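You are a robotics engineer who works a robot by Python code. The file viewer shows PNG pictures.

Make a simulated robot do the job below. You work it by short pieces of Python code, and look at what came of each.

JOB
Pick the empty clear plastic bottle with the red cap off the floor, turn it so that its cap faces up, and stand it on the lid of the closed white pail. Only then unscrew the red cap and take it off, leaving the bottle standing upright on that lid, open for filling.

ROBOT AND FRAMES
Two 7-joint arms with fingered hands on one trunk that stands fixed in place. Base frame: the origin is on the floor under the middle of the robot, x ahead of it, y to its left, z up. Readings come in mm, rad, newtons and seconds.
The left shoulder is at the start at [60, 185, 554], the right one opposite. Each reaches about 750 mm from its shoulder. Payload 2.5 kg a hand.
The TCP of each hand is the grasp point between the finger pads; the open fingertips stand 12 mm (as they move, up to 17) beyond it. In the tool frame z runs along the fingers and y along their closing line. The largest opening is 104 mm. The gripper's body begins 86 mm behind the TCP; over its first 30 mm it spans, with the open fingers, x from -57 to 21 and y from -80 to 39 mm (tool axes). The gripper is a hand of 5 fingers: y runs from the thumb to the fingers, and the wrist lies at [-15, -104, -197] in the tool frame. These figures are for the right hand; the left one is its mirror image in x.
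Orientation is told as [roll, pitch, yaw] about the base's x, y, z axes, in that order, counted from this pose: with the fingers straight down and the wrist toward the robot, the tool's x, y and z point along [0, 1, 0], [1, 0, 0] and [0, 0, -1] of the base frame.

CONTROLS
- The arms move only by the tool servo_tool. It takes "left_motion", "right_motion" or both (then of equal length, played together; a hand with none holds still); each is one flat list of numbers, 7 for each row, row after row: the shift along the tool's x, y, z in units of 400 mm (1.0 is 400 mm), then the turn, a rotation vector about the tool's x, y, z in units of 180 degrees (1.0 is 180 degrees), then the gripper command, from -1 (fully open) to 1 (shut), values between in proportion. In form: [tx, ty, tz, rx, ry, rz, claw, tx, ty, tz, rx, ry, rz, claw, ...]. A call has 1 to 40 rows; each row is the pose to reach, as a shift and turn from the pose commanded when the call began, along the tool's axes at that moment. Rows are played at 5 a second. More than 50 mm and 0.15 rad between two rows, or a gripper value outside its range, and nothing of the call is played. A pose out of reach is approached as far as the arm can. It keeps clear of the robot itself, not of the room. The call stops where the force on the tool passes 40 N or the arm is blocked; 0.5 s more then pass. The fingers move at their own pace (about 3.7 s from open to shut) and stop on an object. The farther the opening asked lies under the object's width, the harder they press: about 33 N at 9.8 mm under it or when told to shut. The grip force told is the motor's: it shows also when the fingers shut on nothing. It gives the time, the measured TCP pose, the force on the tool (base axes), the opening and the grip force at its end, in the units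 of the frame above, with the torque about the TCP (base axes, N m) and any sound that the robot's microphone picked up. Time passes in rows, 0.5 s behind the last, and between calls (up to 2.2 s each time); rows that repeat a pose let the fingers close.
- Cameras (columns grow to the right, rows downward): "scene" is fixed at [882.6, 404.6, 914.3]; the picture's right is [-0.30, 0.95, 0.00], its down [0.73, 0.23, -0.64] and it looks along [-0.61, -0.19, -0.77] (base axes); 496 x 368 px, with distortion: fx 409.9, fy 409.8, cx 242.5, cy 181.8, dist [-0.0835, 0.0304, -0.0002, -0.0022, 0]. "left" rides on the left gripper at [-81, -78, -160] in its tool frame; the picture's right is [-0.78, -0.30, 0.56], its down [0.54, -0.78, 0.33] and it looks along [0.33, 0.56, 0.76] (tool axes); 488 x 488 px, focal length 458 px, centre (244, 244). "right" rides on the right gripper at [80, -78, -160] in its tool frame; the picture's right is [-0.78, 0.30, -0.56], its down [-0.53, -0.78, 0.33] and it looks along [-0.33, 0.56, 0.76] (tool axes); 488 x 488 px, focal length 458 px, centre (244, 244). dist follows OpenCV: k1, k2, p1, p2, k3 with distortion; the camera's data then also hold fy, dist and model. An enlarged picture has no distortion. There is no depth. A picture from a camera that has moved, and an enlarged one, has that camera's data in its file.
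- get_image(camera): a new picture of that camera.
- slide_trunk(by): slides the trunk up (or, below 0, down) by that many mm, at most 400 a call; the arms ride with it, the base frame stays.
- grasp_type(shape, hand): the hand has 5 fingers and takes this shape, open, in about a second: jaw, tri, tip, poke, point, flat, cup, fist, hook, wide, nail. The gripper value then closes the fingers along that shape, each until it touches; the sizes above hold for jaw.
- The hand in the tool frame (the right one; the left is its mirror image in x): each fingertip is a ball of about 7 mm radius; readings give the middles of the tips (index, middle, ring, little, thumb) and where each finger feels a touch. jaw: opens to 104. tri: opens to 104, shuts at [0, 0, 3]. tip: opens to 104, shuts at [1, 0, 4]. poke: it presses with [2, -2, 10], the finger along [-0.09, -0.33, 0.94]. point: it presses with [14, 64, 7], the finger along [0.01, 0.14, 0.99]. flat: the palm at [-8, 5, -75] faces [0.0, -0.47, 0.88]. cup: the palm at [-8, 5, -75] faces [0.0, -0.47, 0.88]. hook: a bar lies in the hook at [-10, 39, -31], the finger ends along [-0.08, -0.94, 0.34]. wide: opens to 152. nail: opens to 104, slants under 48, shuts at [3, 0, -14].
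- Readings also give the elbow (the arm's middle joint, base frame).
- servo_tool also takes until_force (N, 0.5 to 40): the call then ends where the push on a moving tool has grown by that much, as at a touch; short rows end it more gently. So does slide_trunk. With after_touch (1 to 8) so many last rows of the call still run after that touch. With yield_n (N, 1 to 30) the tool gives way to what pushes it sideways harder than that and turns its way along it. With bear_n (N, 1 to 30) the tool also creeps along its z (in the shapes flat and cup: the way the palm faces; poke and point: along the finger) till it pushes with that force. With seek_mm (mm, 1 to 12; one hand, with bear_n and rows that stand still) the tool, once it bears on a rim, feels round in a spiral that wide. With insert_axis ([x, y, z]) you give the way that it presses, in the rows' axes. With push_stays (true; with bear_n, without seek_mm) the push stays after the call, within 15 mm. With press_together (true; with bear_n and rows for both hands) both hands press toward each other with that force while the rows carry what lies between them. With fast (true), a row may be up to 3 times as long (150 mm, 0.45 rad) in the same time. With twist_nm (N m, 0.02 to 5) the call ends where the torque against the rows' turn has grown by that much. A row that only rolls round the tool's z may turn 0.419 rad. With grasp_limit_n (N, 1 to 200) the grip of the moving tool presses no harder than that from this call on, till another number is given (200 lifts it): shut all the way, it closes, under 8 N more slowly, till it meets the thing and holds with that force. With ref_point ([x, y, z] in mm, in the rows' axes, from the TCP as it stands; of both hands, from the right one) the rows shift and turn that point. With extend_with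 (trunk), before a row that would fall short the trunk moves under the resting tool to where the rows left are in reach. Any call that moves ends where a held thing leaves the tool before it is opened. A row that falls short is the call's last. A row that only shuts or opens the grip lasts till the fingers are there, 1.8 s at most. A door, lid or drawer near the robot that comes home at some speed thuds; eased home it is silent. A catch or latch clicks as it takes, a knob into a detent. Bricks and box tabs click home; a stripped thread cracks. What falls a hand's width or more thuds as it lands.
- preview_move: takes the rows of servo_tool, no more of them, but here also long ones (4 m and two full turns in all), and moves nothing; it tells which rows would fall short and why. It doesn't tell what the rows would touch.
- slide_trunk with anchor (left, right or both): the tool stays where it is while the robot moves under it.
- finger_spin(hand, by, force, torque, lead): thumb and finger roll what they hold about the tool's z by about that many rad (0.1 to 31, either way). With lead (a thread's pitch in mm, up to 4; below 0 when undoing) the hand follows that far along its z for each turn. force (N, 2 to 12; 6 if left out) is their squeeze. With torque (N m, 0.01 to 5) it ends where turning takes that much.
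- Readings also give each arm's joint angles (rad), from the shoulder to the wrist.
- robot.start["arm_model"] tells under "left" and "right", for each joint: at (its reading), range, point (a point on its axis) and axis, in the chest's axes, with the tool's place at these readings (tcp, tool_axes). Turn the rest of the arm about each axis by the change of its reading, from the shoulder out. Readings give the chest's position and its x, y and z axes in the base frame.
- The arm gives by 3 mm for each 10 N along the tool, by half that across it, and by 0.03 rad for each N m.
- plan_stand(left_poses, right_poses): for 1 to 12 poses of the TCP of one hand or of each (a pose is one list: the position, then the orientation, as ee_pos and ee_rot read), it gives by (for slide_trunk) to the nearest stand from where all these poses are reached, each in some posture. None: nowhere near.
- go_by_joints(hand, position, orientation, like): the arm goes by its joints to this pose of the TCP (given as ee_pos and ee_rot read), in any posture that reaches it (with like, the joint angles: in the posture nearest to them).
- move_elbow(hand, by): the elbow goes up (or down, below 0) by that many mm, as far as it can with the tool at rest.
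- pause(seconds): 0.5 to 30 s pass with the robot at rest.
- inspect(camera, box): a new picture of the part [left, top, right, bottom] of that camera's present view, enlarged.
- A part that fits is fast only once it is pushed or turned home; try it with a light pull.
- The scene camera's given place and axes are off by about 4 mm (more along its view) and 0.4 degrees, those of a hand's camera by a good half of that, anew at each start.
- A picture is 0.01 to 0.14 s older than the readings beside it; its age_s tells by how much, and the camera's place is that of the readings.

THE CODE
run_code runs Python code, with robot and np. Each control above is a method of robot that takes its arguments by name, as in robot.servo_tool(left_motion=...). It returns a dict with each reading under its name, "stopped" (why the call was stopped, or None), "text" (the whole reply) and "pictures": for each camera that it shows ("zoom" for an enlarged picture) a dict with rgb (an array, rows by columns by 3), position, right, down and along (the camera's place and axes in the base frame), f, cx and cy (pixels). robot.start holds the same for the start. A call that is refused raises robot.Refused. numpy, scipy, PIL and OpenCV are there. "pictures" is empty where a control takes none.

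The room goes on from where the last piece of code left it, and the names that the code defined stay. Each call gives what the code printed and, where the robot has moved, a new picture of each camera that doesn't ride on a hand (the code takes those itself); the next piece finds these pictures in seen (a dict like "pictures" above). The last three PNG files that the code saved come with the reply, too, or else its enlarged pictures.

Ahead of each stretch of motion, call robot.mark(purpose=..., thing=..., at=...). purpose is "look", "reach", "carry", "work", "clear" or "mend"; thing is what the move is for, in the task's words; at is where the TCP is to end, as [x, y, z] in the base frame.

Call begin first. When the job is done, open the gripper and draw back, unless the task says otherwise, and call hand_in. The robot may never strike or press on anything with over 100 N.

Request:
begin()

```text
The code runs in /workdir/runs/start0.
t: 0.0
left_ee_pos: [268.0, 377.3, 470.2]
left_ee_rot: [-0.003, 0.0, 0.001]
left_wrist_force: [-0.3, -0.3, -0.5]
left_wrist_torque: [-0.04, -0.02, 0.01]
left_grip_width: 103.7
left_grasp_force: 0.1
left_shape: jaw
left_fingertips: [[-5.3, 57.9, 3.4], [11.9, 59.2, 4.4], [27.7, 59.3, 0.0], [42.7, 57.0, -19.3], [0.2, -58.8, 1.9]]
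left_joint angles: [-0.391, 1.108, 1.347, 2.274, 1.56, -1.916, 0.265]
left_elbow: [24.3, 434.6, 458.6]
right_ee_pos: [528.1, 25.0, 485.2]
right_ee_rot: [-0.002, 0.001, 0.0]
right_wrist_force: [-0.8, -0.6, 0.5]
right_wrist_torque: [0.01, 0.0, 0.02]
right_grip_width: 103.6
right_grasp_force: 0.0
right_shape: jaw
right_fingertips: [[6.3, 58.6, 3.3], [-10.8, 58.9, 4.2], [-27.9, 58.7, 0.5], [-42.5, 57.9, -19.1], [0.1, -58.3, 2.0]]
right_joint angles: [1.531, 0.087, -0.998, 1.382, 0.778, -1.819, 0.983]
right_elbow: [331.6, -191.7, 554.4]
trunk travel left (down, up): [-109.0, 741.0]
chest position: [0.3, 2.8, 554.6]
chest axes: [[1.0, 0.0, -0.0029], [0.0, 1.0, -0.0021], [0.0029, 0.0021, 1.0]]
at 0 s; pictures: scene
```

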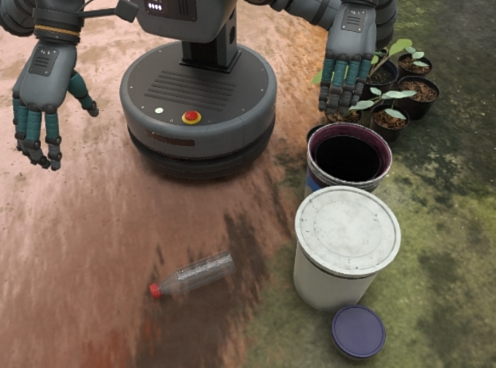

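```python
from PIL import Image
import json
print(robot.start.keys())
print(robot.start['arm_model'])
sc=robot.start['pictures']['scene']
print({k:v for k,v in sc.items() if k!='rgb'})
def save(p,n,s=1):
    im=Image.fromarray(np.asarray(p['rgb']).astype('uint8'))
    if s!=1: im=im.resize((int(im.width*s),int(im.height*s)),Image.LANCZOS)
    im.save(n)
save(sc,'scene.png',2.5)
l=robot.get_image(camera='left'); r=robot.get_image(camera='right')
print(l['text'])
save(l['pictures']['left'],'l.png',1.6); save(r['pictures']['right'],'r.png',1.6)
L0=l['pictures']['left'];R0=r['pictures']['right']
print({k:v for k,v in L0.items() if k!='rgb'})
print({k:v for k,v in R0.items() if k!='rgb'})
```

```text
dict_keys(['stopped', 'text', 't', 'left_ee_pos', 'left_ee_rot', 'left_wrist_force', 'left_wrist_torque', 'left_grip_width', 'left_grasp_force', 'left_shape', 'left_fingertips', 'left_joint angles', 'left_elbow', 'right_ee_pos', 'right_ee_rot', 'right_wrist_force', 'right_wrist_torque', 'right_grip_width', 'right_grasp_force', 'right_shape', 'right_fingertips', 'right_joint angles', 'right_elbow', 'trunk travel left (down, up)', 'chest position', 'chest axes', 'pictures', 'arm_model'])
{'left': {'at': [-0.39043, 1.10898, 1.34687, 2.27329, 1.55998, -1.91637, 0.26459], 'range': [[-1.15192, 2.96706], [-0.40143, 2.56563], [-2.56563, 2.56563], [0.03491, 2.51327], [-2.86234, 2.86234], [-2.00713, 2.00713], [-3.00197, 3.00197]], 'point': [[58.4, 123.7, 0.4], [58.4, 183.9, 0.5], [44.8, 256.4, -32.8], [23.6, 434.5, -95.9], [70.2, 433.5, -25.9], [159.9, 390.3, 116.0], [193.2, 390.5, 72.3]], 'axis': [[0.0, -1.0, -0.0021], [0.9258, 0.0008, -0.3779], [0.1684, -0.8961, 0.4107], [0.8276, -0.0978, -0.5527], [-0.5174, 0.2486, -0.8188], [-0.2085, -0.9647, -0.1611], [-0.6055, -0.002, 0.7958]], 'slides':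 [False, False, False, False, False, False, False], 'tcp': [265.3, 375.9, -80.8], 'tool_axes': [[0.0004, 1.0, 0.0029], [1.0, -0.0005, 0.0047], [0.0047, 0.0028, -1.0]]}, 'right': {'at': [1.5303, 0.08692, -0.99885, 1.38143, 0.77772, -1.81863, 0.98314], 'range': [[-1.15192, 2.96706], [-0.40143, 2.56563], [-2.56563, 2.56563], [0.03491, 2.51327], [-2.86234, 2.86234], [-2.00713, 2.00713], [-3.00197, 3.00197]], 'point': [[58.4, -125.9, -0.1], [58.4, -186.1, -0.3], [139.0, -193.2, -3.3], [329.1, -192.8, 0.4], [371.0, -132.0, 40.3], [419.4, 7.6, 131.0], [452.7, 7.8, 87.2]], 'axis': [[0.0, -1.0, -0.0021], [-0.0376, 0.0021, -0.9993], [0.9955, -0.0868, -0.0377], [-0.0154, -0.541, 0.8409], [0.279, 0.8052, 0.5232], [0.6627, -0.5558, 0.5019], [0.6053, 0.0029, -0.796]], 'slides': [False, False, False, False, False, False, False], 'tcp': [524.7, 23.3, -65.7], 'tool_axes': [[-0.0005, 1.0, 0.0032], [1.0, 0.0005, 0.0043], [0.0043, 0.0032, -1.0]]}}
{'position': array([882.6, 404.6, 914.3]), 'right': array([-0.2982,  0.9545,  0.    ]), 'down': array([ 0.7333,  0.2291, -0.6401]), 'along': array([-0.611 , -0.1909, -0.7683]), 'f': 409.9, 'cx': 242.5, 'cy': 181.8, 'fy': 409.8, 'dist': array([-0.0835,  0.0304, -0.0002, -0.0022,  0.    ]), 'model': 'radial', 'age_s': 0.017}
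taken
{'position': array([190.4, 297.7, 629.8]), 'right': array([-0.299 , -0.777 , -0.5541]), 'down': array([-0.7759,  0.5358, -0.3327]), 'along': array([ 0.5554,  0.3305, -0.7631]), 'f': 457.5, 'cx': 244.0, 'cy': 244.0, 'age_s': 0.042}
{'position': array([448.9, 107.2, 644.3]), 'right': array([ 0.2974, -0.7756,  0.5569]), 'down': array([-0.7768, -0.5357, -0.3312]), 'along': array([ 0.5551, -0.334 , -0.7617]), 'f': 457.5, 'cx': 244.0, 'cy': 244.0, 'age_s': 0.038}
at 0 s; pictures: scene.png, l.png, r.png
```

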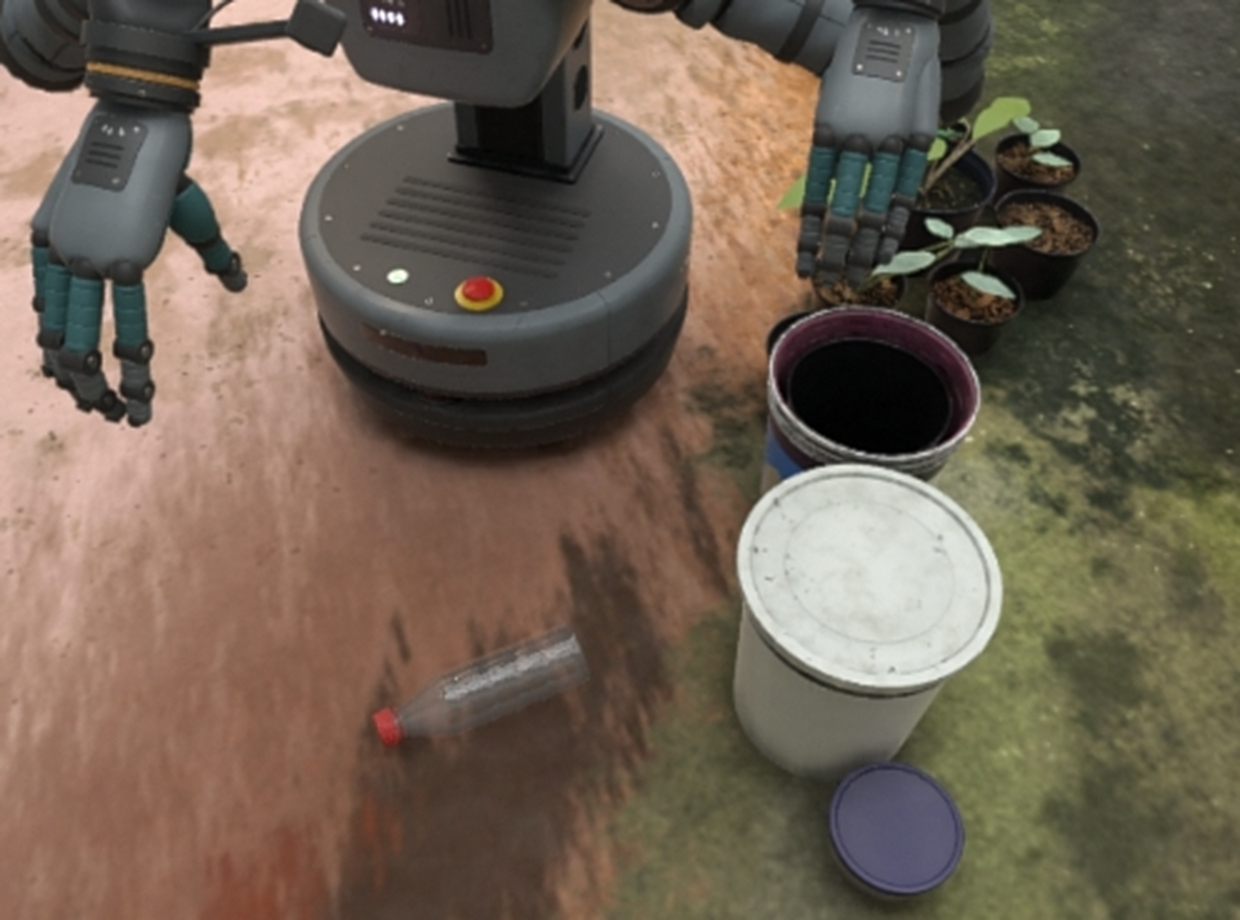

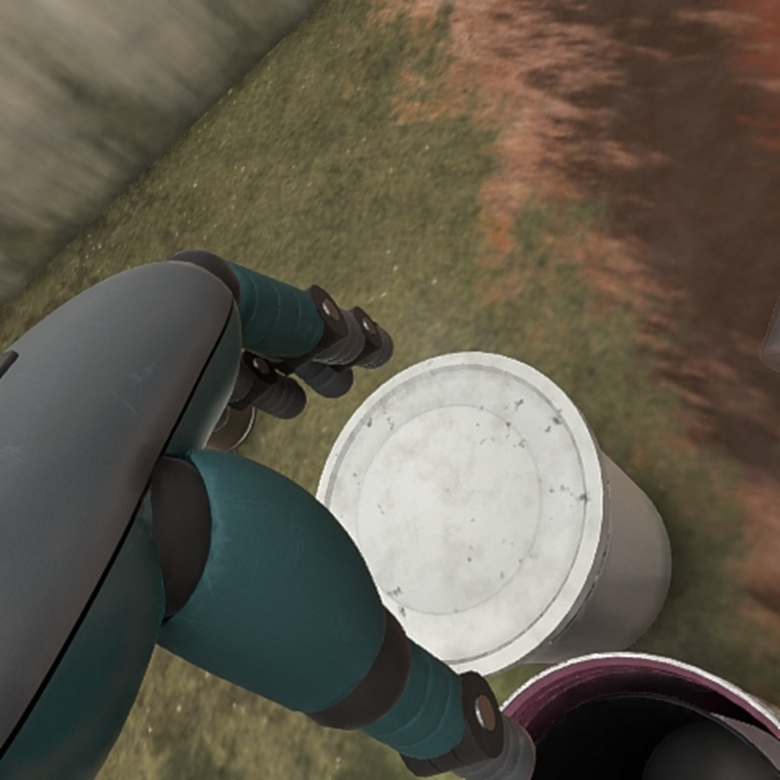

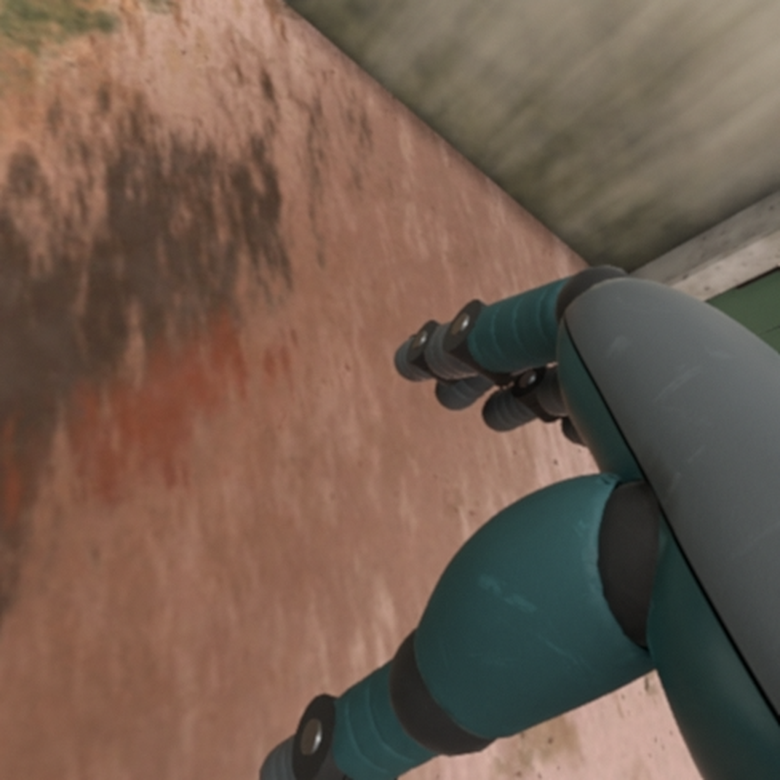

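```python
z1=robot.inspect(camera='scene',box=[140,230,250,320])['pictures']['zoom']
z2=robot.inspect(camera='scene',box=[275,170,425,320])['pictures']['zoom']
for z in (z1,z2): print({k:v for k,v in z.items() if k!='rgb'}, z['rgb'].shape)
save(z1,'z1.png',2);save(z2,'z2.png',2)
```

```text
{'position': array([882.6, 404.6, 914.3]), 'right': array([-0.2982,  0.9545,  0.    ]), 'down': array([ 0.7333,  0.2291, -0.6401]), 'along': array([-0.611 , -0.1909, -0.7683]), 'f': 1647.8, 'cx': 440.9, 'cy': -194.3, 'age_s': 0.017} (369, 496, 3)
{'position': array([882.6, 404.6, 914.3]), 'right': array([-0.2982,  0.9545,  0.    ]), 'down': array([ 0.7333,  0.2291, -0.6401]), 'along': array([-0.611 , -0.1909, -0.7683]), 'f': 981.3, 'cx': -15.8, 'cy': 28.7, 'age_s': 0.017} (369, 496, 3)
at 0 s; pictures: z1.png, z2.png
```

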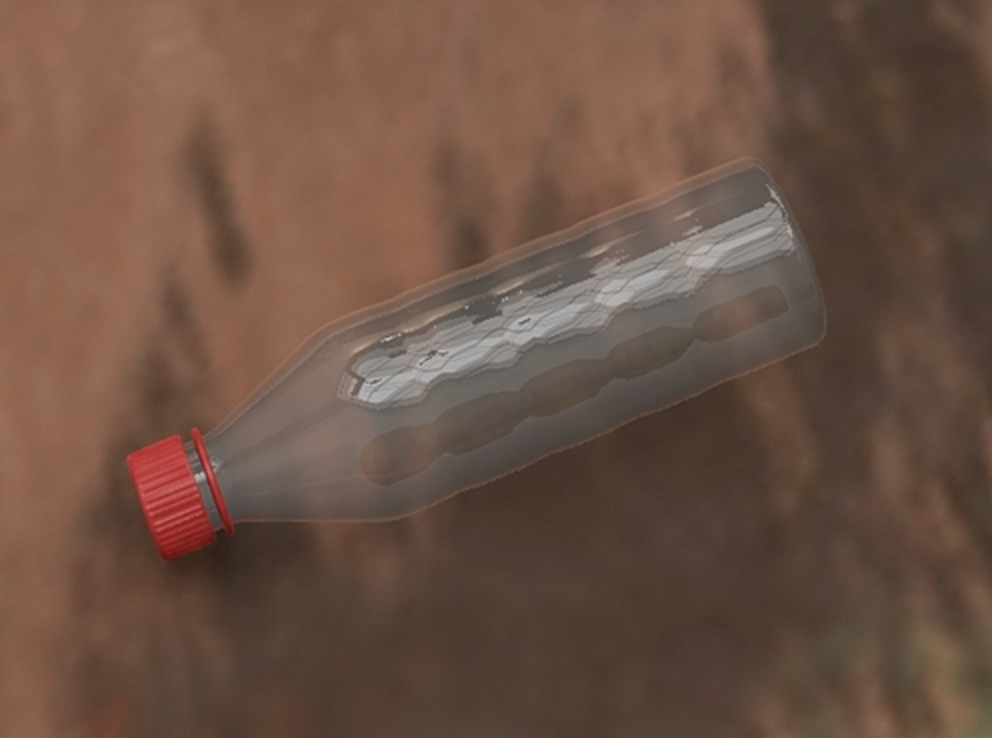

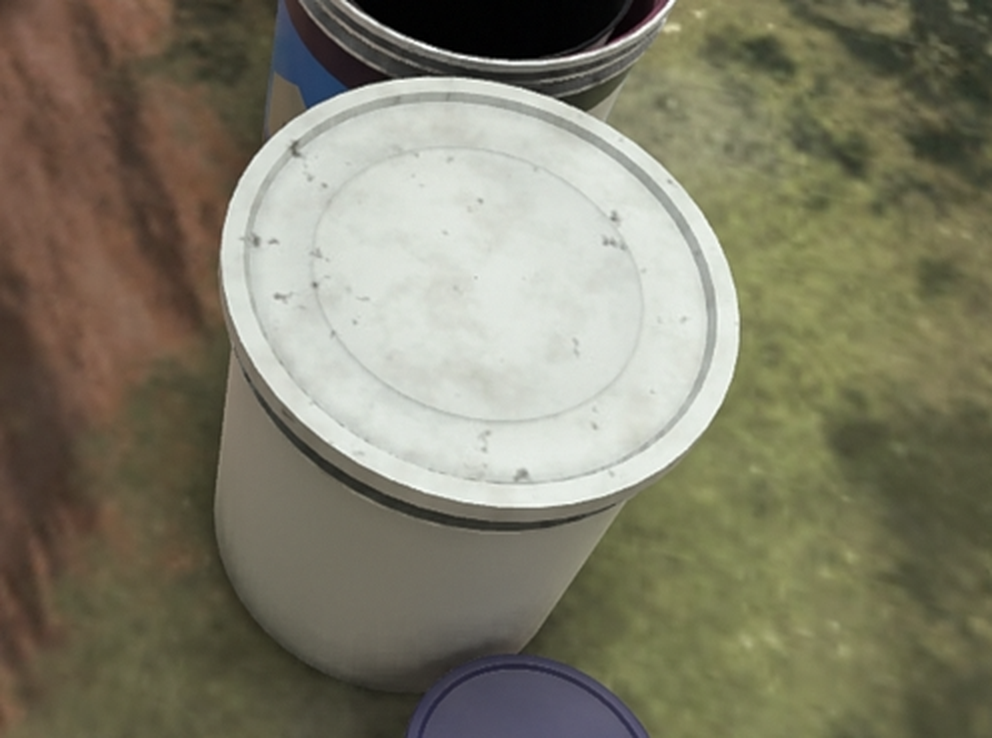

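```python
import cv2
from scipy.optimize import least_squares
from scipy.spatial.transform import Rotation as Rot
np.set_printoptions(precision=3,suppress=True,linewidth=150)
def ray(p,u,v):
    if 'dist' in p and p.get('dist') is not None:
        K=np.array([[p['f'],0,p['cx']],[0,p.get('fy',p['f']),p['cy']],[0,0,1]])
        x,y=cv2.undistortPoints(np.array([[[u,v]]],float),K,np.array(p['dist']))[0,0]
    else:
        x=(u-p['cx'])/p['f']; y=(v-p['cy'])/p['f']
    d=np.array(p['right'])*x+np.array(p['down'])*y+np.array(p['along'])
    return np.array(p['position'],float),d/np.linalg.norm(d)
def onz(p,u,v,z):
    o,d=ray(p,u,v); return o+d*(z-o[2])/d[2]
def proj(p,X):
    X=np.atleast_2d(X)-np.array(p['position'])
    c=np.stack([X@np.array(p['right']),X@np.array(p['down']),X@np.array(p['along'])],1)
    x=c[:,0]/c[:,2];y=c[:,1]/c[:,2]
    if p.get('dist') is not None:
        k1,k2,p1,p2,k3=p['dist'];r2=x*x+y*y
        rad=1+k1*r2+k2*r2*r2+k3*r2**3
        x,y=x*rad+2*p1*x*y+p2*(r2+2*x*x),y*rad+p1*(r2+2*y*y)+2*p2*x*y
    return np.stack([x*p['f']+p['cx'],y*p.get('fy',p['f'])+p['cy']],1)
def tri(rays):
    A=np.zeros((3,3));b=np.zeros(3)
    for o,d in rays:
        M=np.eye(3)-np.outer(d,d);A+=M;b+=M@o
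    X=np.linalg.solve(A,b)
    return X,[np.linalg.norm(np.cross(X-o,d)) for o,d in rays]
# bottle
for nm,(u,v) in dict(captop=(143,508),bottom=(795,250),e1=(750,157),e2=(822,345),s1=(325,325),s2=(395,520)).items():
    print(nm,onz(z1,u/2,v/2,30))
zl=robot.inspect(camera='left',box=[180,200,430,450])['pictures']['zoom']
print({k:v for k,v in zl.items() if k!='rgb'}, zl['rgb'].shape)
save(zl,'zl.png',2)
```

```text
captop [559.215  83.185  30.   ]
bottom [425.699 234.499  30.   ]
e1 [399.447 211.263  30.   ]
e2 [453.107 251.95   30.   ]
s1 [490.778 109.582  30.   ]
s2 [541.169 153.073  30.   ]
{'position': array([190.4, 297.7, 629.8]), 'right': array([-0.299, -0.777, -0.554]), 'down': array([-0.776,  0.536, -0.333]), 'along': array([ 0.555,  0.331, -0.763]), 'f': 893.0, 'cx': 124.9, 'cy': 85.9, 'age_s': 0.042} (488, 488, 3)
at 0 s; pictures: zl.png
```

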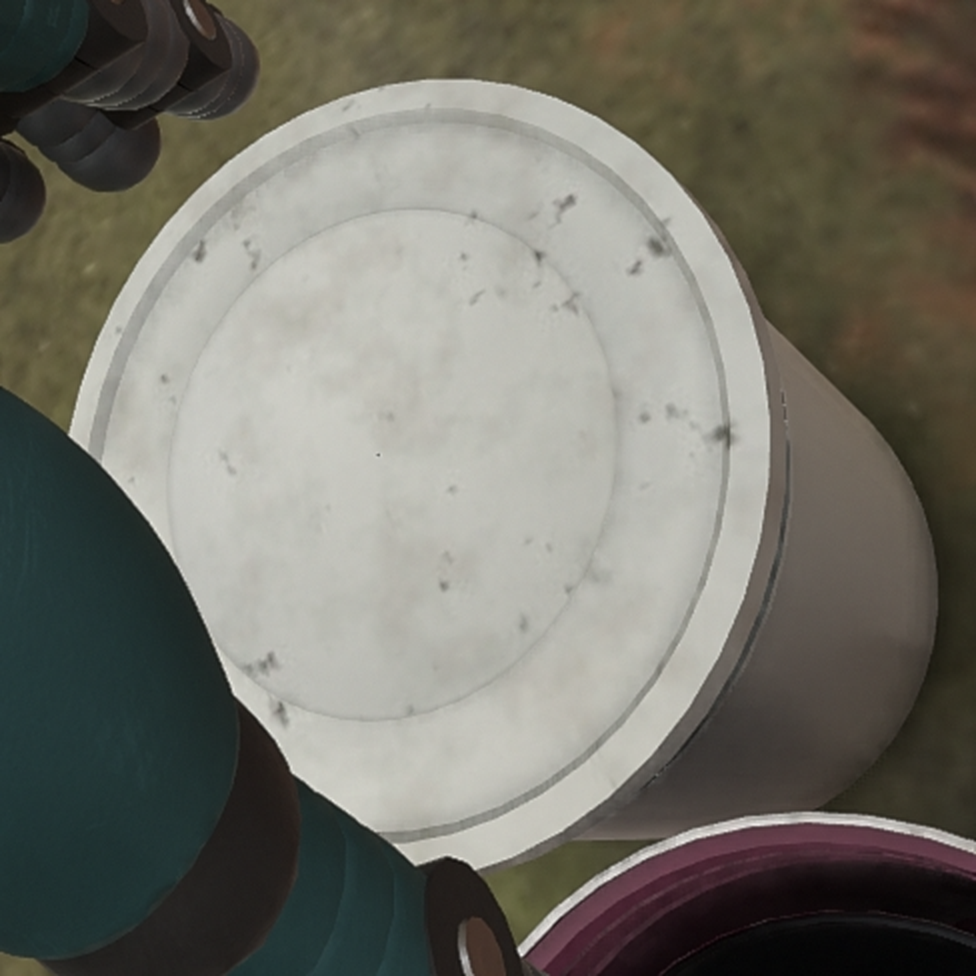

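```python
pairs={'centre':((476,277),(378,455)),'a':((315,285),(539,256)),'b':((295,148),(722,434)),'c':((256,240),(656,246)),'d':((521,473),(199,252)),'e':((479,201),(444,585)),'f':((615,216),(280,712)),'g':((281,297),(567,203)),'h':((576,346),(226,462))}
for k,(a,b) in pairs.items():
    print(k,*tri([ray(z2,a[0]/2,a[1]/2),ray(zl,b[0]/2,b[1]/2)]))
```

```text
centre [385.142 470.084 223.873] [np.float64(1.6687071560502686), np.float64(1.6687071560500883)]
a [409.558 406.526 224.8  ] [np.float64(1.5895150420947939), np.float64(1.5895150420947137)]
b [342.701 384.773 226.516] [np.float64(1.350964407124362), np.float64(1.350964407124414)]
c [394.424 378.289 224.624] [np.float64(1.5993773175057409), np.float64(1.5993773175056618)]
d [471.485 499.526 224.678] [np.float64(1.5458287053513666), np.float64(1.5458287053513908)]
e [345.166 466.139 223.47 ] [np.float64(1.4070082226643876), np.float64(1.4070082226644594)]
f [336.741 522.404 224.264] [np.float64(1.8586891439722686), np.float64(1.8586891439722228)]
g [418.948 393.975 223.815] [np.float64(1.7829290161793871), np.float64(1.7829290161793117)]
h [407.125 513.644 224.496] [np.float64(1.6382783895505775), np.float64(1.6382783895505977)]
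at 0 s; pictures: none, as the robot has not moved
```

```python
AM=robot.start['arm_model']
R0m=np.array([[0,1,0],[1,0,0],[0,0,-1.]]).T
def rpy2R(rpy): return Rot.from_euler('xyz',rpy).as_matrix()@R0m
def R2rpy(R): return Rot.from_matrix(R@R0m.T).as_euler('xyz')
def fk(h,q,full=False):
    m=AM[h];R=np.eye(3);t=np.zeros(3);pts=[]
    for i in range(7):
        a=np.array(m['axis'][i]);a=a/np.linalg.norm(a);p=np.array(m['point'][i])
        pts.append(R@p+t)
        th=q[i]-m['at'][i];K=np.array([[0,-a[2],a[1]],[a[2],0,-a[0]],[-a[1],a[0],0]])
        Ri=np.eye(3)+np.sin(th)*K+(1-np.cos(th))*K@K
        t=R@(p-Ri@p)+t;R=R@Ri
    P=R@np.array(m['tcp'])+t;Rt=R@np.array(m['tool_axes']).T
    return (P,Rt,np.array(pts)) if full else (P,Rt)
s=robot.start
Cp=np.array(s['chest position']);Ca=np.array(s['chest axes']).T
for h in('left','right'):
    P,R=fk(h,s[h+'_joint angles']);print(Cp+Ca@P,s[h+'_ee_pos'],R2rpy(Ca@R))
# lid rings
for nm,pts,z in [('outer',[(220,265),(450,77),(739,325),(530,507),(300,105),(650,160)],229),('inner rim',[(247,260),(440,100),(708,310),(520,483)],224),('ring',[(312,260),(440,147),(642,300),(500,421)],224)]:
    print(nm,[round(np.linalg.norm(onz(z2,u/2,v/2,z)[:2]-onz(z2,238,138.5,224)[:2]),1) for u,v in pts])
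# bottle fit
up=[(740,158),(640,198),(540,240),(440,280),(340,320)];lo=[(810,350),(710,390),(610,432),(510,472),(410,515)]
def res(x):
    c=np.array([x[0],160,x[2]]);a=np.array([np.cos(x[1]),np.sin(x[1]),0]);out=[]
    for u,v in up+lo:
        o,d=ray(z1,u/2,v/2);n=np.cross(d,a);n/=np.linalg.norm(n);out.append(abs((c-o)@n)-x[2])
    return out
f=least_squares(res,[490,-0.85,30]);print(f.x,np.degrees(f.x[1]),f.fun)
z3=robot.inspect(camera='scene',box=[280,30,450,210])['pictures']['zoom'];save(z3,'z3.png',2)
zl2=robot.inspect(camera='left',box=[300,380,488,488])['pictures']['zoom'];save(zl2,'zl2.png',2)
```

```text
[265.295 378.402 472.003] [268.0, 377.3, 470.2] [ 0.    -0.002 -0.   ]
[524.716  26.017 487.876] [528.1, 25.0, 485.2] [ 0.002 -0.002  0.001]
outer [np.float64(107.5), np.float64(104.1), np.float64(105.4), np.float64(107.8), np.float64(109.3), np.float64(102.0)]
inner rim [np.float64(95.5), np.float64(94.8), np.float64(94.6), np.float64(95.1)]
ring [np.float64(68.3), np.float64(68.4), np.float64(68.0), np.float64(68.0)]
[490.931  -0.835  29.805] -47.8372140121958 [ 0.367  0.345 -0.221 -0.238 -0.253  0.52   0.015  0.05  -0.442 -0.143]
at 0 s; pictures: z3.png, zl2.png
```

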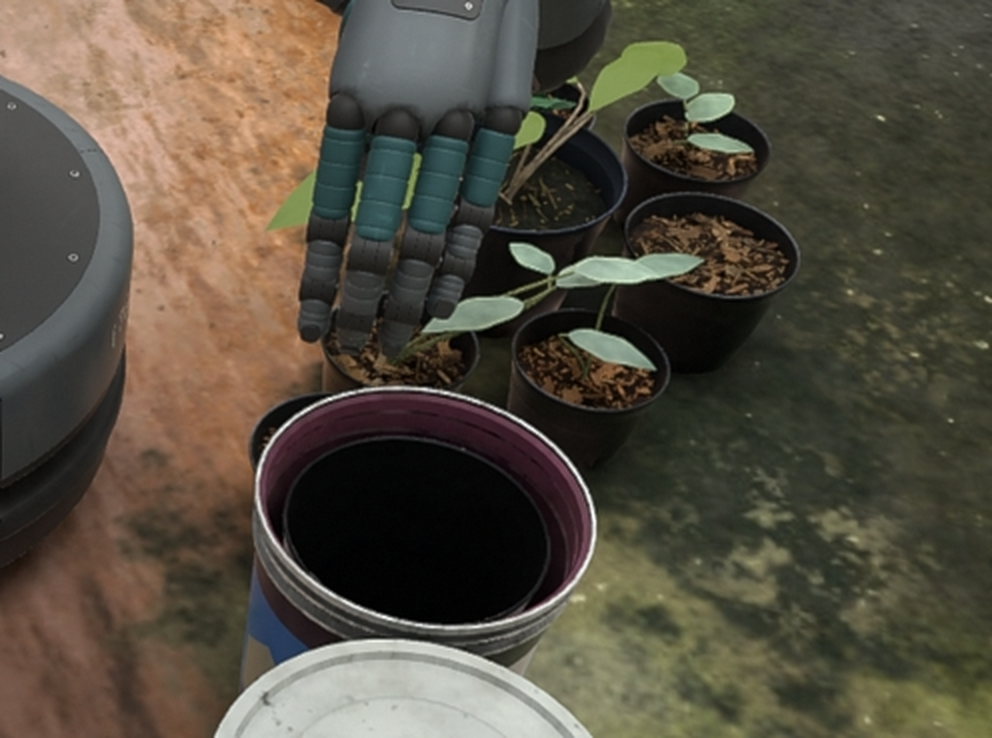

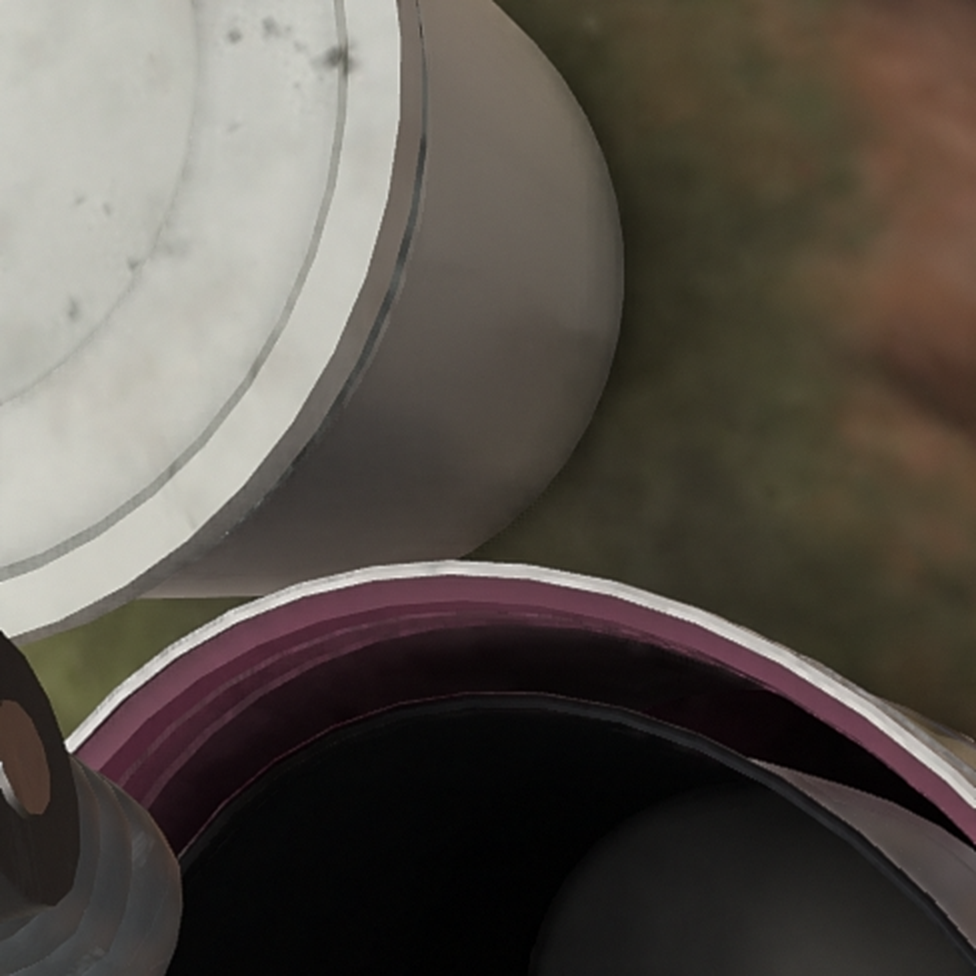

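```python
A=[(256,490),(400,388),(596,525),(470,626),(300,415),(540,440),(320,585)];B=[(66,742),(230,610),(450,560),(700,610),(900,720)]
def res(x):
    return [np.linalg.norm(onz(z3,u/2,v/2,x[2])[:2]-x[:2])-x[3] for u,v in A]+[np.linalg.norm(onz(zl2,u/2,v/2,x[2])[:2]-x[:2])-x[3] for u,v in B]
f=least_squares(res,[180,440,220,100]);print('bucket',f.x,f.fun)
lim={h:np.array(AM[h]['range']) for h in AM}
def ik(h,P,R,cz,q0=None,n=1,margin=0.03,reg=0.0):
    best=[];lo=lim[h][:,0]+margin;hi=lim[h][:,1]-margin
    C=np.array([Cp[0]+2,Cp[1],cz-2])
    rng=np.random.default_rng(0)
    for i in range(n):
        qq=np.clip(q0,lo+1e-3,hi-1e-3) if (q0 is not None and i==0) else rng.uniform(lo,hi)
        def r(q):
            p,Rr=fk(h,q);return np.r_[p+C-P,200*Rot.from_matrix(Rr@R.T).as_rotvec(),reg*(q-qq)]
        f=least_squares(r,qq,bounds=(lo,hi),max_nfev=60);best.append((np.linalg.norm(f.fun[:6]),f.x))
    best.sort(key=lambda a:a[0]);return best
def side(az,xup,pitch=0):
    a=np.radians(az);z=np.array([np.cos(a),np.sin(a),0]);x=np.array([0,0,1. if xup else -1.]);y=np.cross(z,x)
    R=np.stack([x,y,z],1)
    return Rot.from_rotvec(np.cross([0,0,1],z)*np.radians(pitch)).as_matrix()@R
def down(yaw): return rpy2R([0,0,np.radians(yaw)])
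for P in ([378,436,304],[372,410,304]):
  for xup,azs in((True,(90,100,110,120)),(False,(40,50,60,70))):
    for az in azs:
        b=ik('right',np.array(P),side(az,xup),446,n=3,margin=0.01)[0];print(P,xup,az,round(b[0],1),b[1])
```

```text
bucket [171.9   444.564 226.547  96.916] [-0.534  0.322  2.942 -0.318 -1.198 -1.819 -2.206 -1.379 -0.385  0.488  1.424  2.662]
[378, 436, 304] True 90 41.8 [ 0.981 -0.391 -1.571  1.154  2.574  0.554 -0.017]
[378, 436, 304] True 100 33.2 [ 1.033 -0.391 -1.571  1.073  2.538  0.357  0.08 ]
[378, 436, 304] True 110 32.4 [ 1.083 -0.391 -1.571  0.983  2.255  0.151  0.414]
[378, 436, 304] True 120 39.6 [ 1.126 -0.391 -1.571  0.898  0.41   0.108  2.297]
[378, 436, 304] False 40 34.4 [ 1.089 -0.391 -1.571  1.148 -0.577 -0.155  0.102]
[378, 436, 304] False 50 29.3 [ 1.136 -0.391 -1.571  1.056  0.208  0.079 -0.638]
[378, 436, 304] False 60 32.7 [ 1.177 -0.391 -1.571  0.962 -0.142  0.297 -0.255]
[378, 436, 304] False 70 43.7 [ 1.21  -0.391 -1.571  0.881 -0.184  0.497 -0.192]
[372, 410, 304] True 90 17.4 [ 0.944 -0.391 -1.571  1.18   2.535  0.612 -0.019]
[372, 410, 304] True 100 7.3 [ 1.016 -0.391 -1.585  1.078 -0.681 -0.389 -2.992]
[372, 410, 304] True 110 6.6 [ 1.065 -0.391 -1.571  0.958  1.915  0.144  0.738]
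[372, 410, 304] True 120 15.6 [ 1.117 -0.391 -1.571  0.854  0.261  0.188  2.437]
[372, 410, 304] False 40 9.1 [ 1.068 -0.391 -1.571  1.18  -0.496 -0.213 -0.004]
[372, 410, 304] False 50 2.7 [ 1.125 -0.391 -1.571  1.059  0.268  0.075 -0.709]
[372, 410, 304] False 60 7.1 [ 1.174 -0.391 -1.571  0.932 -0.137  0.353 -0.263]
[372, 410, 304] False 70 20.1 [ 1.211 -0.391 -1.571  0.835 -0.176  0.583 -0.202]
at 0 s; pictures: none, as the robot has not moved
```

```python
def pose(P,R): return [float(v) for v in list(P)+list(R2rpy(R))]
r=robot.plan_stand(right_poses=[pose([375,405,320],side(50,False))]);print(r)
for xup,az in((False,50),(True,106)):
    for y in (395,405,410,415,420,430,440,470):
        r=robot.plan_stand(right_poses=[pose([378,y,320],side(az,xup))]);print(xup,y,r['text'][:200].replace('\n',' | '))
```

```text
{'stopped': None, 'text': 'by: None', 'by': None, 'pictures': {}}
False 395 by: -100.0
False 405 by: None
False 410 by: None
False 415 by: None
False 420 by: None
False 430 by: None
False 440 by: None
False 470 by: None
True 395 by: None
True 405 by: None
True 410 by: None
True 415 by: None
True 420 by: None
True 430 by: None
True 440 by: None
True 470 by: None
at 0 s; pictures: scene
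```

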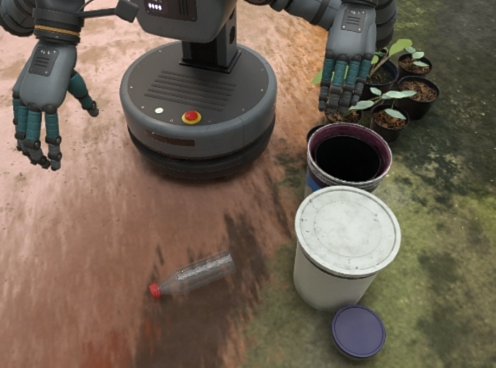

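```python
import time
def maxy(x,z,R,lo=380,hi=430):
    ok=lambda y: robot.plan_stand(right_poses=[pose([x,y,z],R)])['by']
    b=ok(lo)
    if b is None: return None
    while hi-lo>1.6:
        m=(lo+hi)/2;bb=ok(m)
        if bb is None: hi=m
        else: lo=m;b=bb
    return lo,b
t=time.time()
for x,z,az,xup in [(370,330,50,False),(370,330,45,False),(370,330,55,False),(350,330,52,False),(370,350,50,False),(300,440,60,False),(370,330,106,True)]:
    print(x,z,az,xup,maxy(x,z,side(az,xup)),round(time.time()-t))
def rows_from(P0,R0_,poses):
    out=[]
    for P,R,g in poses:
        out+=list(R0_.T@(np.array(P)-P0)/400)+list(Rot.from_matrix(R0_.T@R).as_rotvec()/np.pi)+[g]
    return [float(v) for v in out]
P0=np.array(s['right_ee_pos']);Rr0=rpy2R(s['right_ee_rot'])
ps=[([450,200,450],down(41),-1),([400,300,439],side(50,False),-1)]+[([372,y,439],side(50,False),-1) for y in (380,390,400,405,410,415,420,440)]
print(robot.preview_move(right_motion=rows_from(P0,Rr0,ps)))
```

```text
370 330 50 False (395.625, -100.0) 0
370 330 45 False (394.0625, -100.0) 1
370 330 55 False (397.1875, -100.0) 1
350 330 52 False (397.1875, -100.0) 1
370 350 50 False (398.75, -100.0) 1
300 440 60 False (411.25, -100.0) 2
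370 330 106 True None 2
{'stopped': None, 'text': "right hand would fall short: row 6, 7, 8, 9, 10 (row 6: the arm would meet the robot's body; short by 7.0 mm and 0.0 rad; no clear posture reaches the last pose from here; with extend_with the robot looks for a place from which the rows are in reach)\nright fingertips at the last pose, as now bent (base frame): [[328.0, 479.0, 434.0], [328.0, 481.0, 451.0], [325.0, 478.0, 468.0], [315.0, 462.0, 483.0], [417.0, 403.0, 440.0]]", 'right hand would fall short': "row 6, 7, 8, 9, 10 (row 6: the arm would meet the robot's body; short by 7.0 mm and 0.0 rad; no clear posture reaches the last pose from here; with extend_with the robot looks for a place from which the rows are in reach)", 'right fingertips at the last pose, as now bent (base frame)': [[328.0, 479.0, 434.0], [328.0, 481.0, 451.0], [325.0, 478.0, 468.0], [315.0, 462.0, 483.0], [417.0, 403.0, 440.0]], 'pictures': {}}
at 0 s; pictures: scene
```

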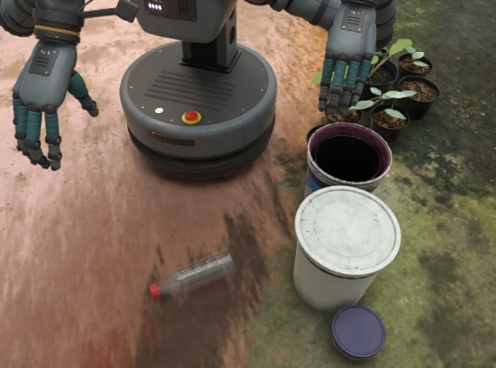

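```python
import re
LC=np.array([385,470.])
def short(x,z,R,y=415,mid=None):
    ps=[([450,200,450],down(41),-1),([400,300,z+109],R,-1)]+[([x,yy,z+109],R,-1) for yy in (370,y)]
    t=robot.preview_move(right_motion=rows_from(P0,Rr0,ps))['text'].split('\n')[0]
    return t[:150]
for x,z,az,p in [(372,330,50,0),(372,330,55,0),(372,330,60,0),(372,345,55,0),(372,345,55,10),(372,345,55,-10),(372,345,55,20),(360,345,55,0),(350,345,55,0),(372,390,55,0),(372,415,55,0),(372,300,55,0),(372,250,55,0),(372,200,55,0)]:
    print(x,z,az,p,short(x,z,side(az,False,p)))
for y in (400,402,404,406,408,410): print(y,short(368,340,side(54,False),y))
print(side(55,False,10))
```

```text
372 330 50 0 right hand would fall short: row 4 (row 4: the arm would meet the robot's body; short by 19.0 mm and 0.0 rad; no clear posture reaches the last pose f
372 330 55 0 right hand would fall short: row 4 (row 4: the arm would meet the robot's body; short by 23.0 mm and 0.0 rad; no clear posture reaches the last pose f
372 330 60 0 right hand would fall short: row 4 (row 4: the arm would meet the robot's body; short by 23.0 mm and 0.0 rad; no clear posture reaches the last pose f
372 345 55 0 right hand would fall short: row 4 (row 4: the arm would meet the robot's body; short by 18.0 mm and 0.0 rad; no clear posture reaches the last pose f
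372 345 55 10 right hand would fall short: row 4 (row 4: the arm would meet the robot's body; short by 16.0 mm and 0.0 rad; no clear posture reaches the last pose f
372 345 55 -10 right hand would fall short: row 4 (row 4: the arm would meet the robot's body; short by 20.0 mm and 0.0 rad; no clear posture reaches the last pose f
372 345 55 20 right hand would fall short: row 4 (row 4: the arm would meet the robot's body; short by 32.0 mm and 0.0 rad; no clear posture reaches the last pose f
360 345 55 0 right hand would fall short: row 4 (row 4: the arm would meet the robot's body; short by 15.0 mm and 0.0 rad; no clear posture reaches the last pose f
350 345 55 0 right hand would fall short: row 4 (row 4: the arm would meet the robot's body; short by 14.0 mm and 0.0 rad; no clear posture reaches the last pose f
372 390 55 0 right hand would fall short: row 4 (row 4: the arm would meet the robot's body; short by 11.0 mm and 0.0 rad; no clear posture reaches the last pose f
372 415 55 0 right hand would fall short: row 4 (row 4: the arm would meet the robot's body; short by 10.0 mm and 0.0 rad; no clear posture reaches the last pose f
372 300 55 0 right hand would fall short: row 4 (row 4: the arm would meet the robot's body; short by 32.0 mm and 0.0 rad; no clear posture reaches the last pose f
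372 250 55 0 right hand would fall short: row 4 (row 4: the arm would meet the robot's body; short by 45.0 mm and 0.0 rad; no clear posture reaches the last pose f
372 200 55 0 right hand would fall short: row 3, 4 (row 3: the arm would meet the robot's body; short by 8.0 mm and 0.0 rad; no clear posture reaches the last pose
400 every row is in reach
402 right hand would fall short: row 4 (row 4: the arm would meet the robot's body; short by 5.0 mm and 0.0 rad; another posture of the arm reaches the la
404 right hand would fall short: row 4 (row 4: the arm would meet the robot's body; short by 7.0 mm and 0.0 rad; the last pose is in reach with the trunk 
406 right hand would fall short: row 4 (row 4: the arm would meet the robot's body; short by 9.0 mm and 0.0 rad; the last pose is in reach with the trunk 
408 right hand would fall short: row 4 (row 4: the arm would meet the robot's body; short by 10.0 mm and 0.0 rad; the last pose is in reach with the trunk
410 right hand would fall short: row 4 (row 4: the arm would meet the robot's body; short by 14.0 mm and 0.0 rad; no clear posture reaches the last pose f
[[-0.1   -0.819  0.565]
 [-0.142  0.574  0.807]
 [-0.985 -0.    -0.174]]
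at 0 s; pictures: scene
```

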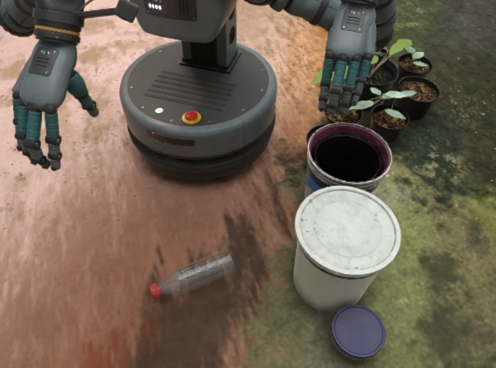

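```python
z4=robot.inspect(camera='scene',box=[288,180,368,240])['pictures']['zoom'];save(z4,'z4.png',2)
zl3=robot.inspect(camera='left',box=[270,210,400,340])['pictures']['zoom'];save(zl3,'zl3.png',2)
z5=robot.inspect(camera='scene',box=[140,262,200,307])['pictures']['zoom'];save(z5,'z5.png',2)
```

```text
at 0 s; pictures: z4.png, zl3.png, z5.png
```

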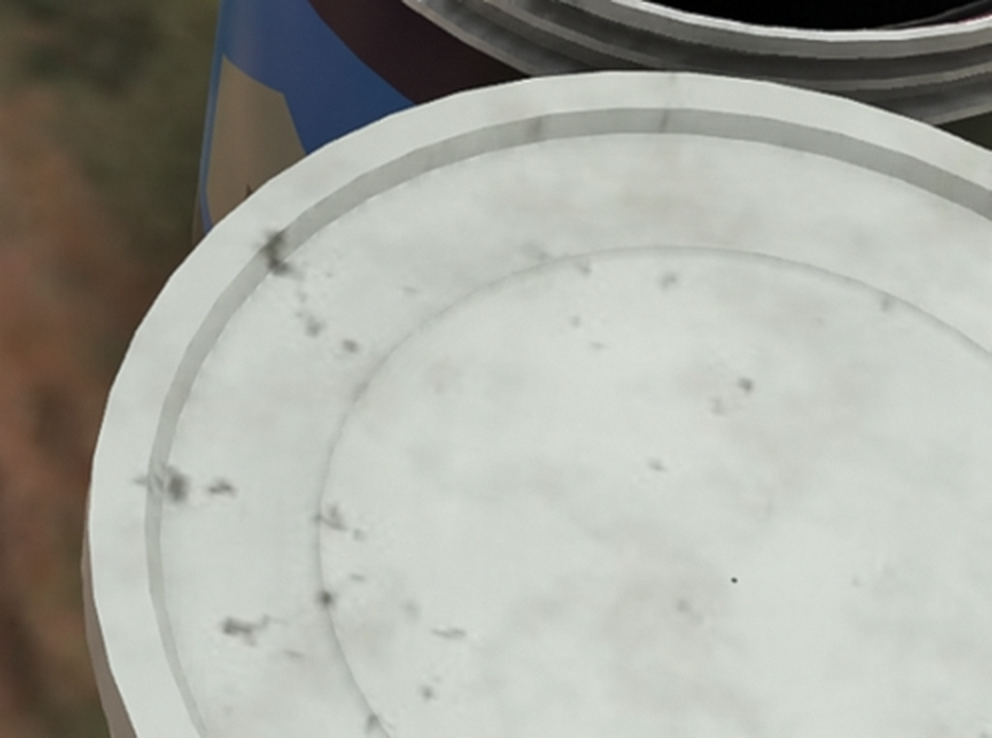

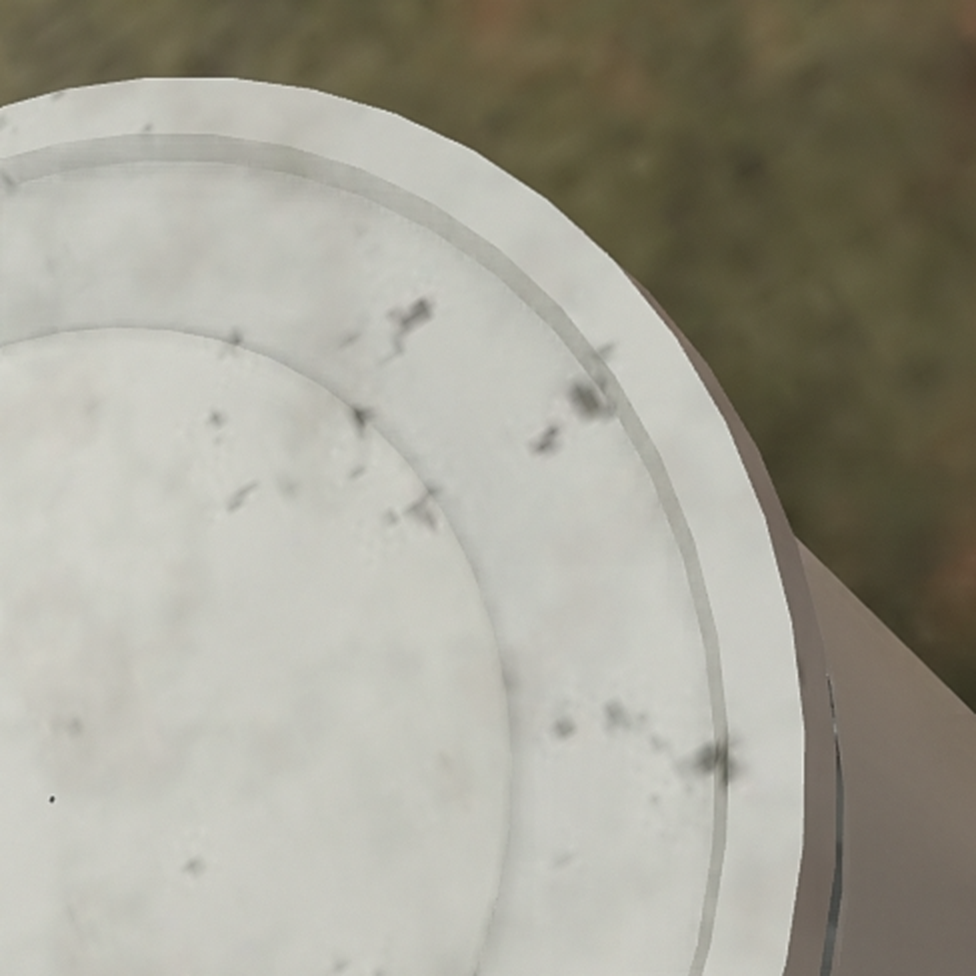

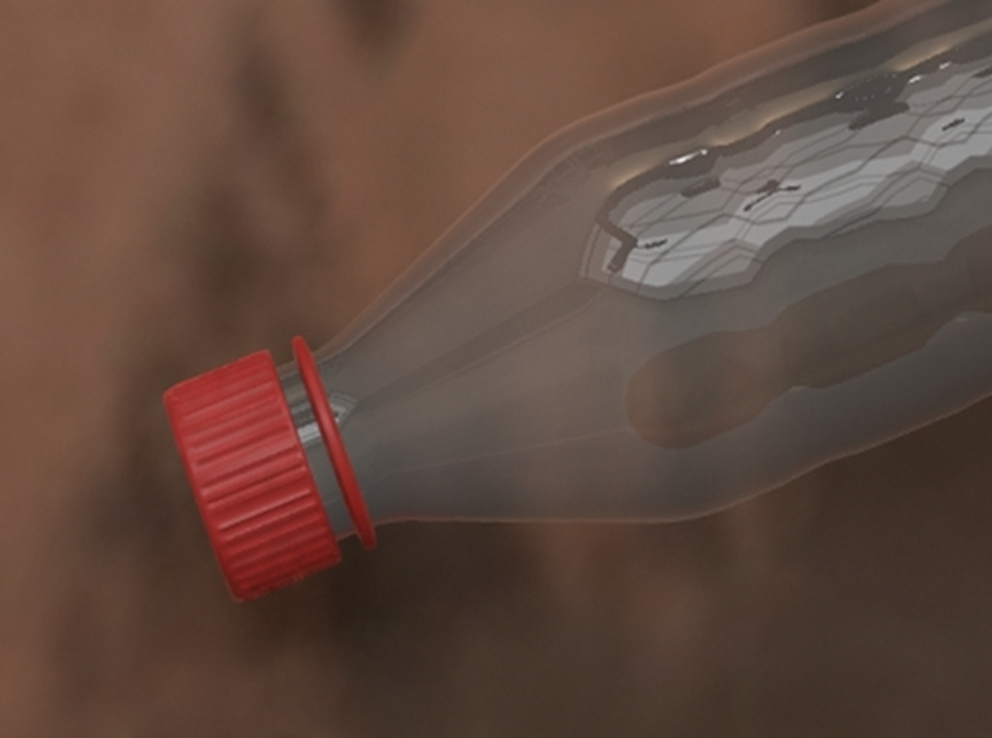

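```python
bc=np.array([490.93,160,29.8]);ba=np.array([np.cos(-0.835),np.sin(-0.835),0])
def prof(p,u,v,c=bc,a=ba):
    o,d=ray(p,u/2,v/2);n=np.cross(d,a);n/=np.linalg.norm(n)
    t=np.linalg.lstsq(np.stack([a,-d],1),o-c,rcond=None)[0][0]
    return round(t,1),round(abs((c-o)@n),1)
for nm,uv in dict(captopA=(163,392),captopB=(236,602),capbotA=(270,349),capbotB=(341,560),ringA=(298,336),ringB=(372,549),neckA=(335,340),neckB=(400,519),shA=(555,132),shB=(690,520)).items(): print(nm,prof(z5,*uv))
for nm,uv in dict(botA=(752,156),botB=(822,343),botA2=(765,170),botB2=(826,325),botM=(803,240)).items(): print(nm,prof(z1,*uv))
def fitc(sets,x0):
    def res(x): return [np.linalg.norm(onz(p,u/2,v/2,x[0])[:2]-c[:2])-x[1] for p,c,pts in sets for u,v in pts]
    f=least_squares(res,x0);return f.x,np.abs(f.fun).max()
cs=onz(z4,734/2,580/2,224);cl=onz(zl3,52/2,799/2,224);print(cs,cl)
print('foot',fitc([(z4,cs,[(161,520),(280,262),(440,168),(660,133),(900,181),(205,730)]),(zl3,cl,[(170,161),(400,214),(600,385),(714,760),(698,970)]),(z2,cs,[(705,310),(520,482)])],[224,94]))
print('top',fitc([(z4,cs,[(146,520),(275,235),(440,145),(660,108),(900,157),(195,730)]),(zl3,cl,[(170,134),(400,190),(612,375),(728,760),(710,970)]),(z2,cs,[(718,310),(520,483)])],[227,96]))
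print('ring',fitc([(z4,cs,[(319,540),(400,342),(660,246),(900,302),(370,720)]),(zl3,cl,[(130,326),(360,412),(512,760),(485,970)]),(z2,cs,[(642,300),(500,421)])],[224,68]))
qr=np.array(s['right_joint angles']);ql=np.array(s['left_joint angles'])
print('pick',ik('right',np.array([496,155,42]),down(42),446,q0=qr,reg=1)[0])
print(robot.plan_stand(right_poses=[pose([496,155,42],down(42))])['by'])
for yaw in (-60,-30,0,30,60,90,120):
    b=ik('left',np.array([372,407,420]),down(yaw),446,q0=ql,reg=1)[0]
    print(yaw,b,fk('left',b[1],True)[2][3]+[0,3,446],robot.plan_stand(left_poses=[pose([372,407,420],down(yaw))],right_poses=[pose([366,394,330],side(54,False))])['by'])
b=ik('left',np.array([268,377,470]),down(0),446,q0=ql,reg=1)[0];print(b,fk('left',b[1],True)[2][3]+[0,3,446])
```

```text
captopA (np.float64(102.3), np.float64(16.2))
captopB (np.float64(102.4), np.float64(15.3))
capbotA (np.float64(86.4), np.float64(16.1))
capbotB (np.float64(86.8), np.float64(15.4))
ringA (np.float64(82.1), np.float64(16.4))
ringB (np.float64(82.3), np.float64(15.7))
neckA (np.float64(77.4), np.float64(13.8))
neckB (np.float64(77.2), np.float64(13.3))
shA (np.float64(38.2), np.float64(29.9))
shB (np.float64(39.0), np.float64(29.2))
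botA (np.float64(-97.2), np.float64(29.4))
botB (np.float64(-96.4), np.float64(29.8))
botA2 (np.float64(-99.4), np.float64(24.1))
botB2 (np.float64(-99.5), np.float64(25.4))
botM (np.float64(-102.6), np.float64(0.5))
[384.736 471.449 224.   ] [385.329 468.152 224.   ]
foot (array([223.579,  94.283]), np.float64(0.6344412943105624))
top (array([227.079,  97.051]), np.float64(0.8913718350189015))
ring (array([224.558,  68.411]), np.float64(0.6321473527969204))
pick (np.float64(0.016235525934957085), array([ 0.955, -0.138, -1.352,  0.867,  0.691, -0.781,  0.373]))
-100.0
-60 (np.float64(0.023563071433279577), array([-0.81 ,  1.774,  1.315,  1.223,  2.155, -1.785, -0.99 ])) [114.892 447.353 494.209] -100.0
-30 (np.float64(0.013572131216295358), array([-0.582,  1.613,  1.209,  1.543,  1.894, -1.617, -0.403])) [ 80.775 455.828 468.439] -100.0
0 (np.float64(0.006263034431303622), array([-0.515,  1.554,  1.212,  1.801,  1.578, -1.624,  0.216])) [ 71.442 457.168 455.985] -100.0
30 (np.float64(0.006129031789536557), array([-0.549,  1.625,  1.213,  1.946,  1.344, -1.765,  0.823])) [ 81.724 455.434 471.995] -100.0
60 (np.float64(0.010344127243354857), array([-0.625,  1.795,  1.186,  1.937,  1.264, -1.977,  1.389])) [109.952 445.921 506.123] -100.0
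90 (np.float64(0.015899567730560372), array([-0.386,  2.1  ,  0.694,  1.779,  1.502, -1.977,  1.928])) [127.706 413.261 577.89 ] -100.0
120 (np.float64(0.017351944625371582), array([-0.446,  2.369,  0.478,  1.513,  1.818, -1.977,  2.302])) [160.038 368.419 619.783] -100.0
(np.float64(0.0759392730156173), array([-1.01 ,  1.473,  2.104,  1.989,  1.775, -1.977,  0.366])) [ 45.103 457.286 450.738]
at 0 s; pictures: scene
```

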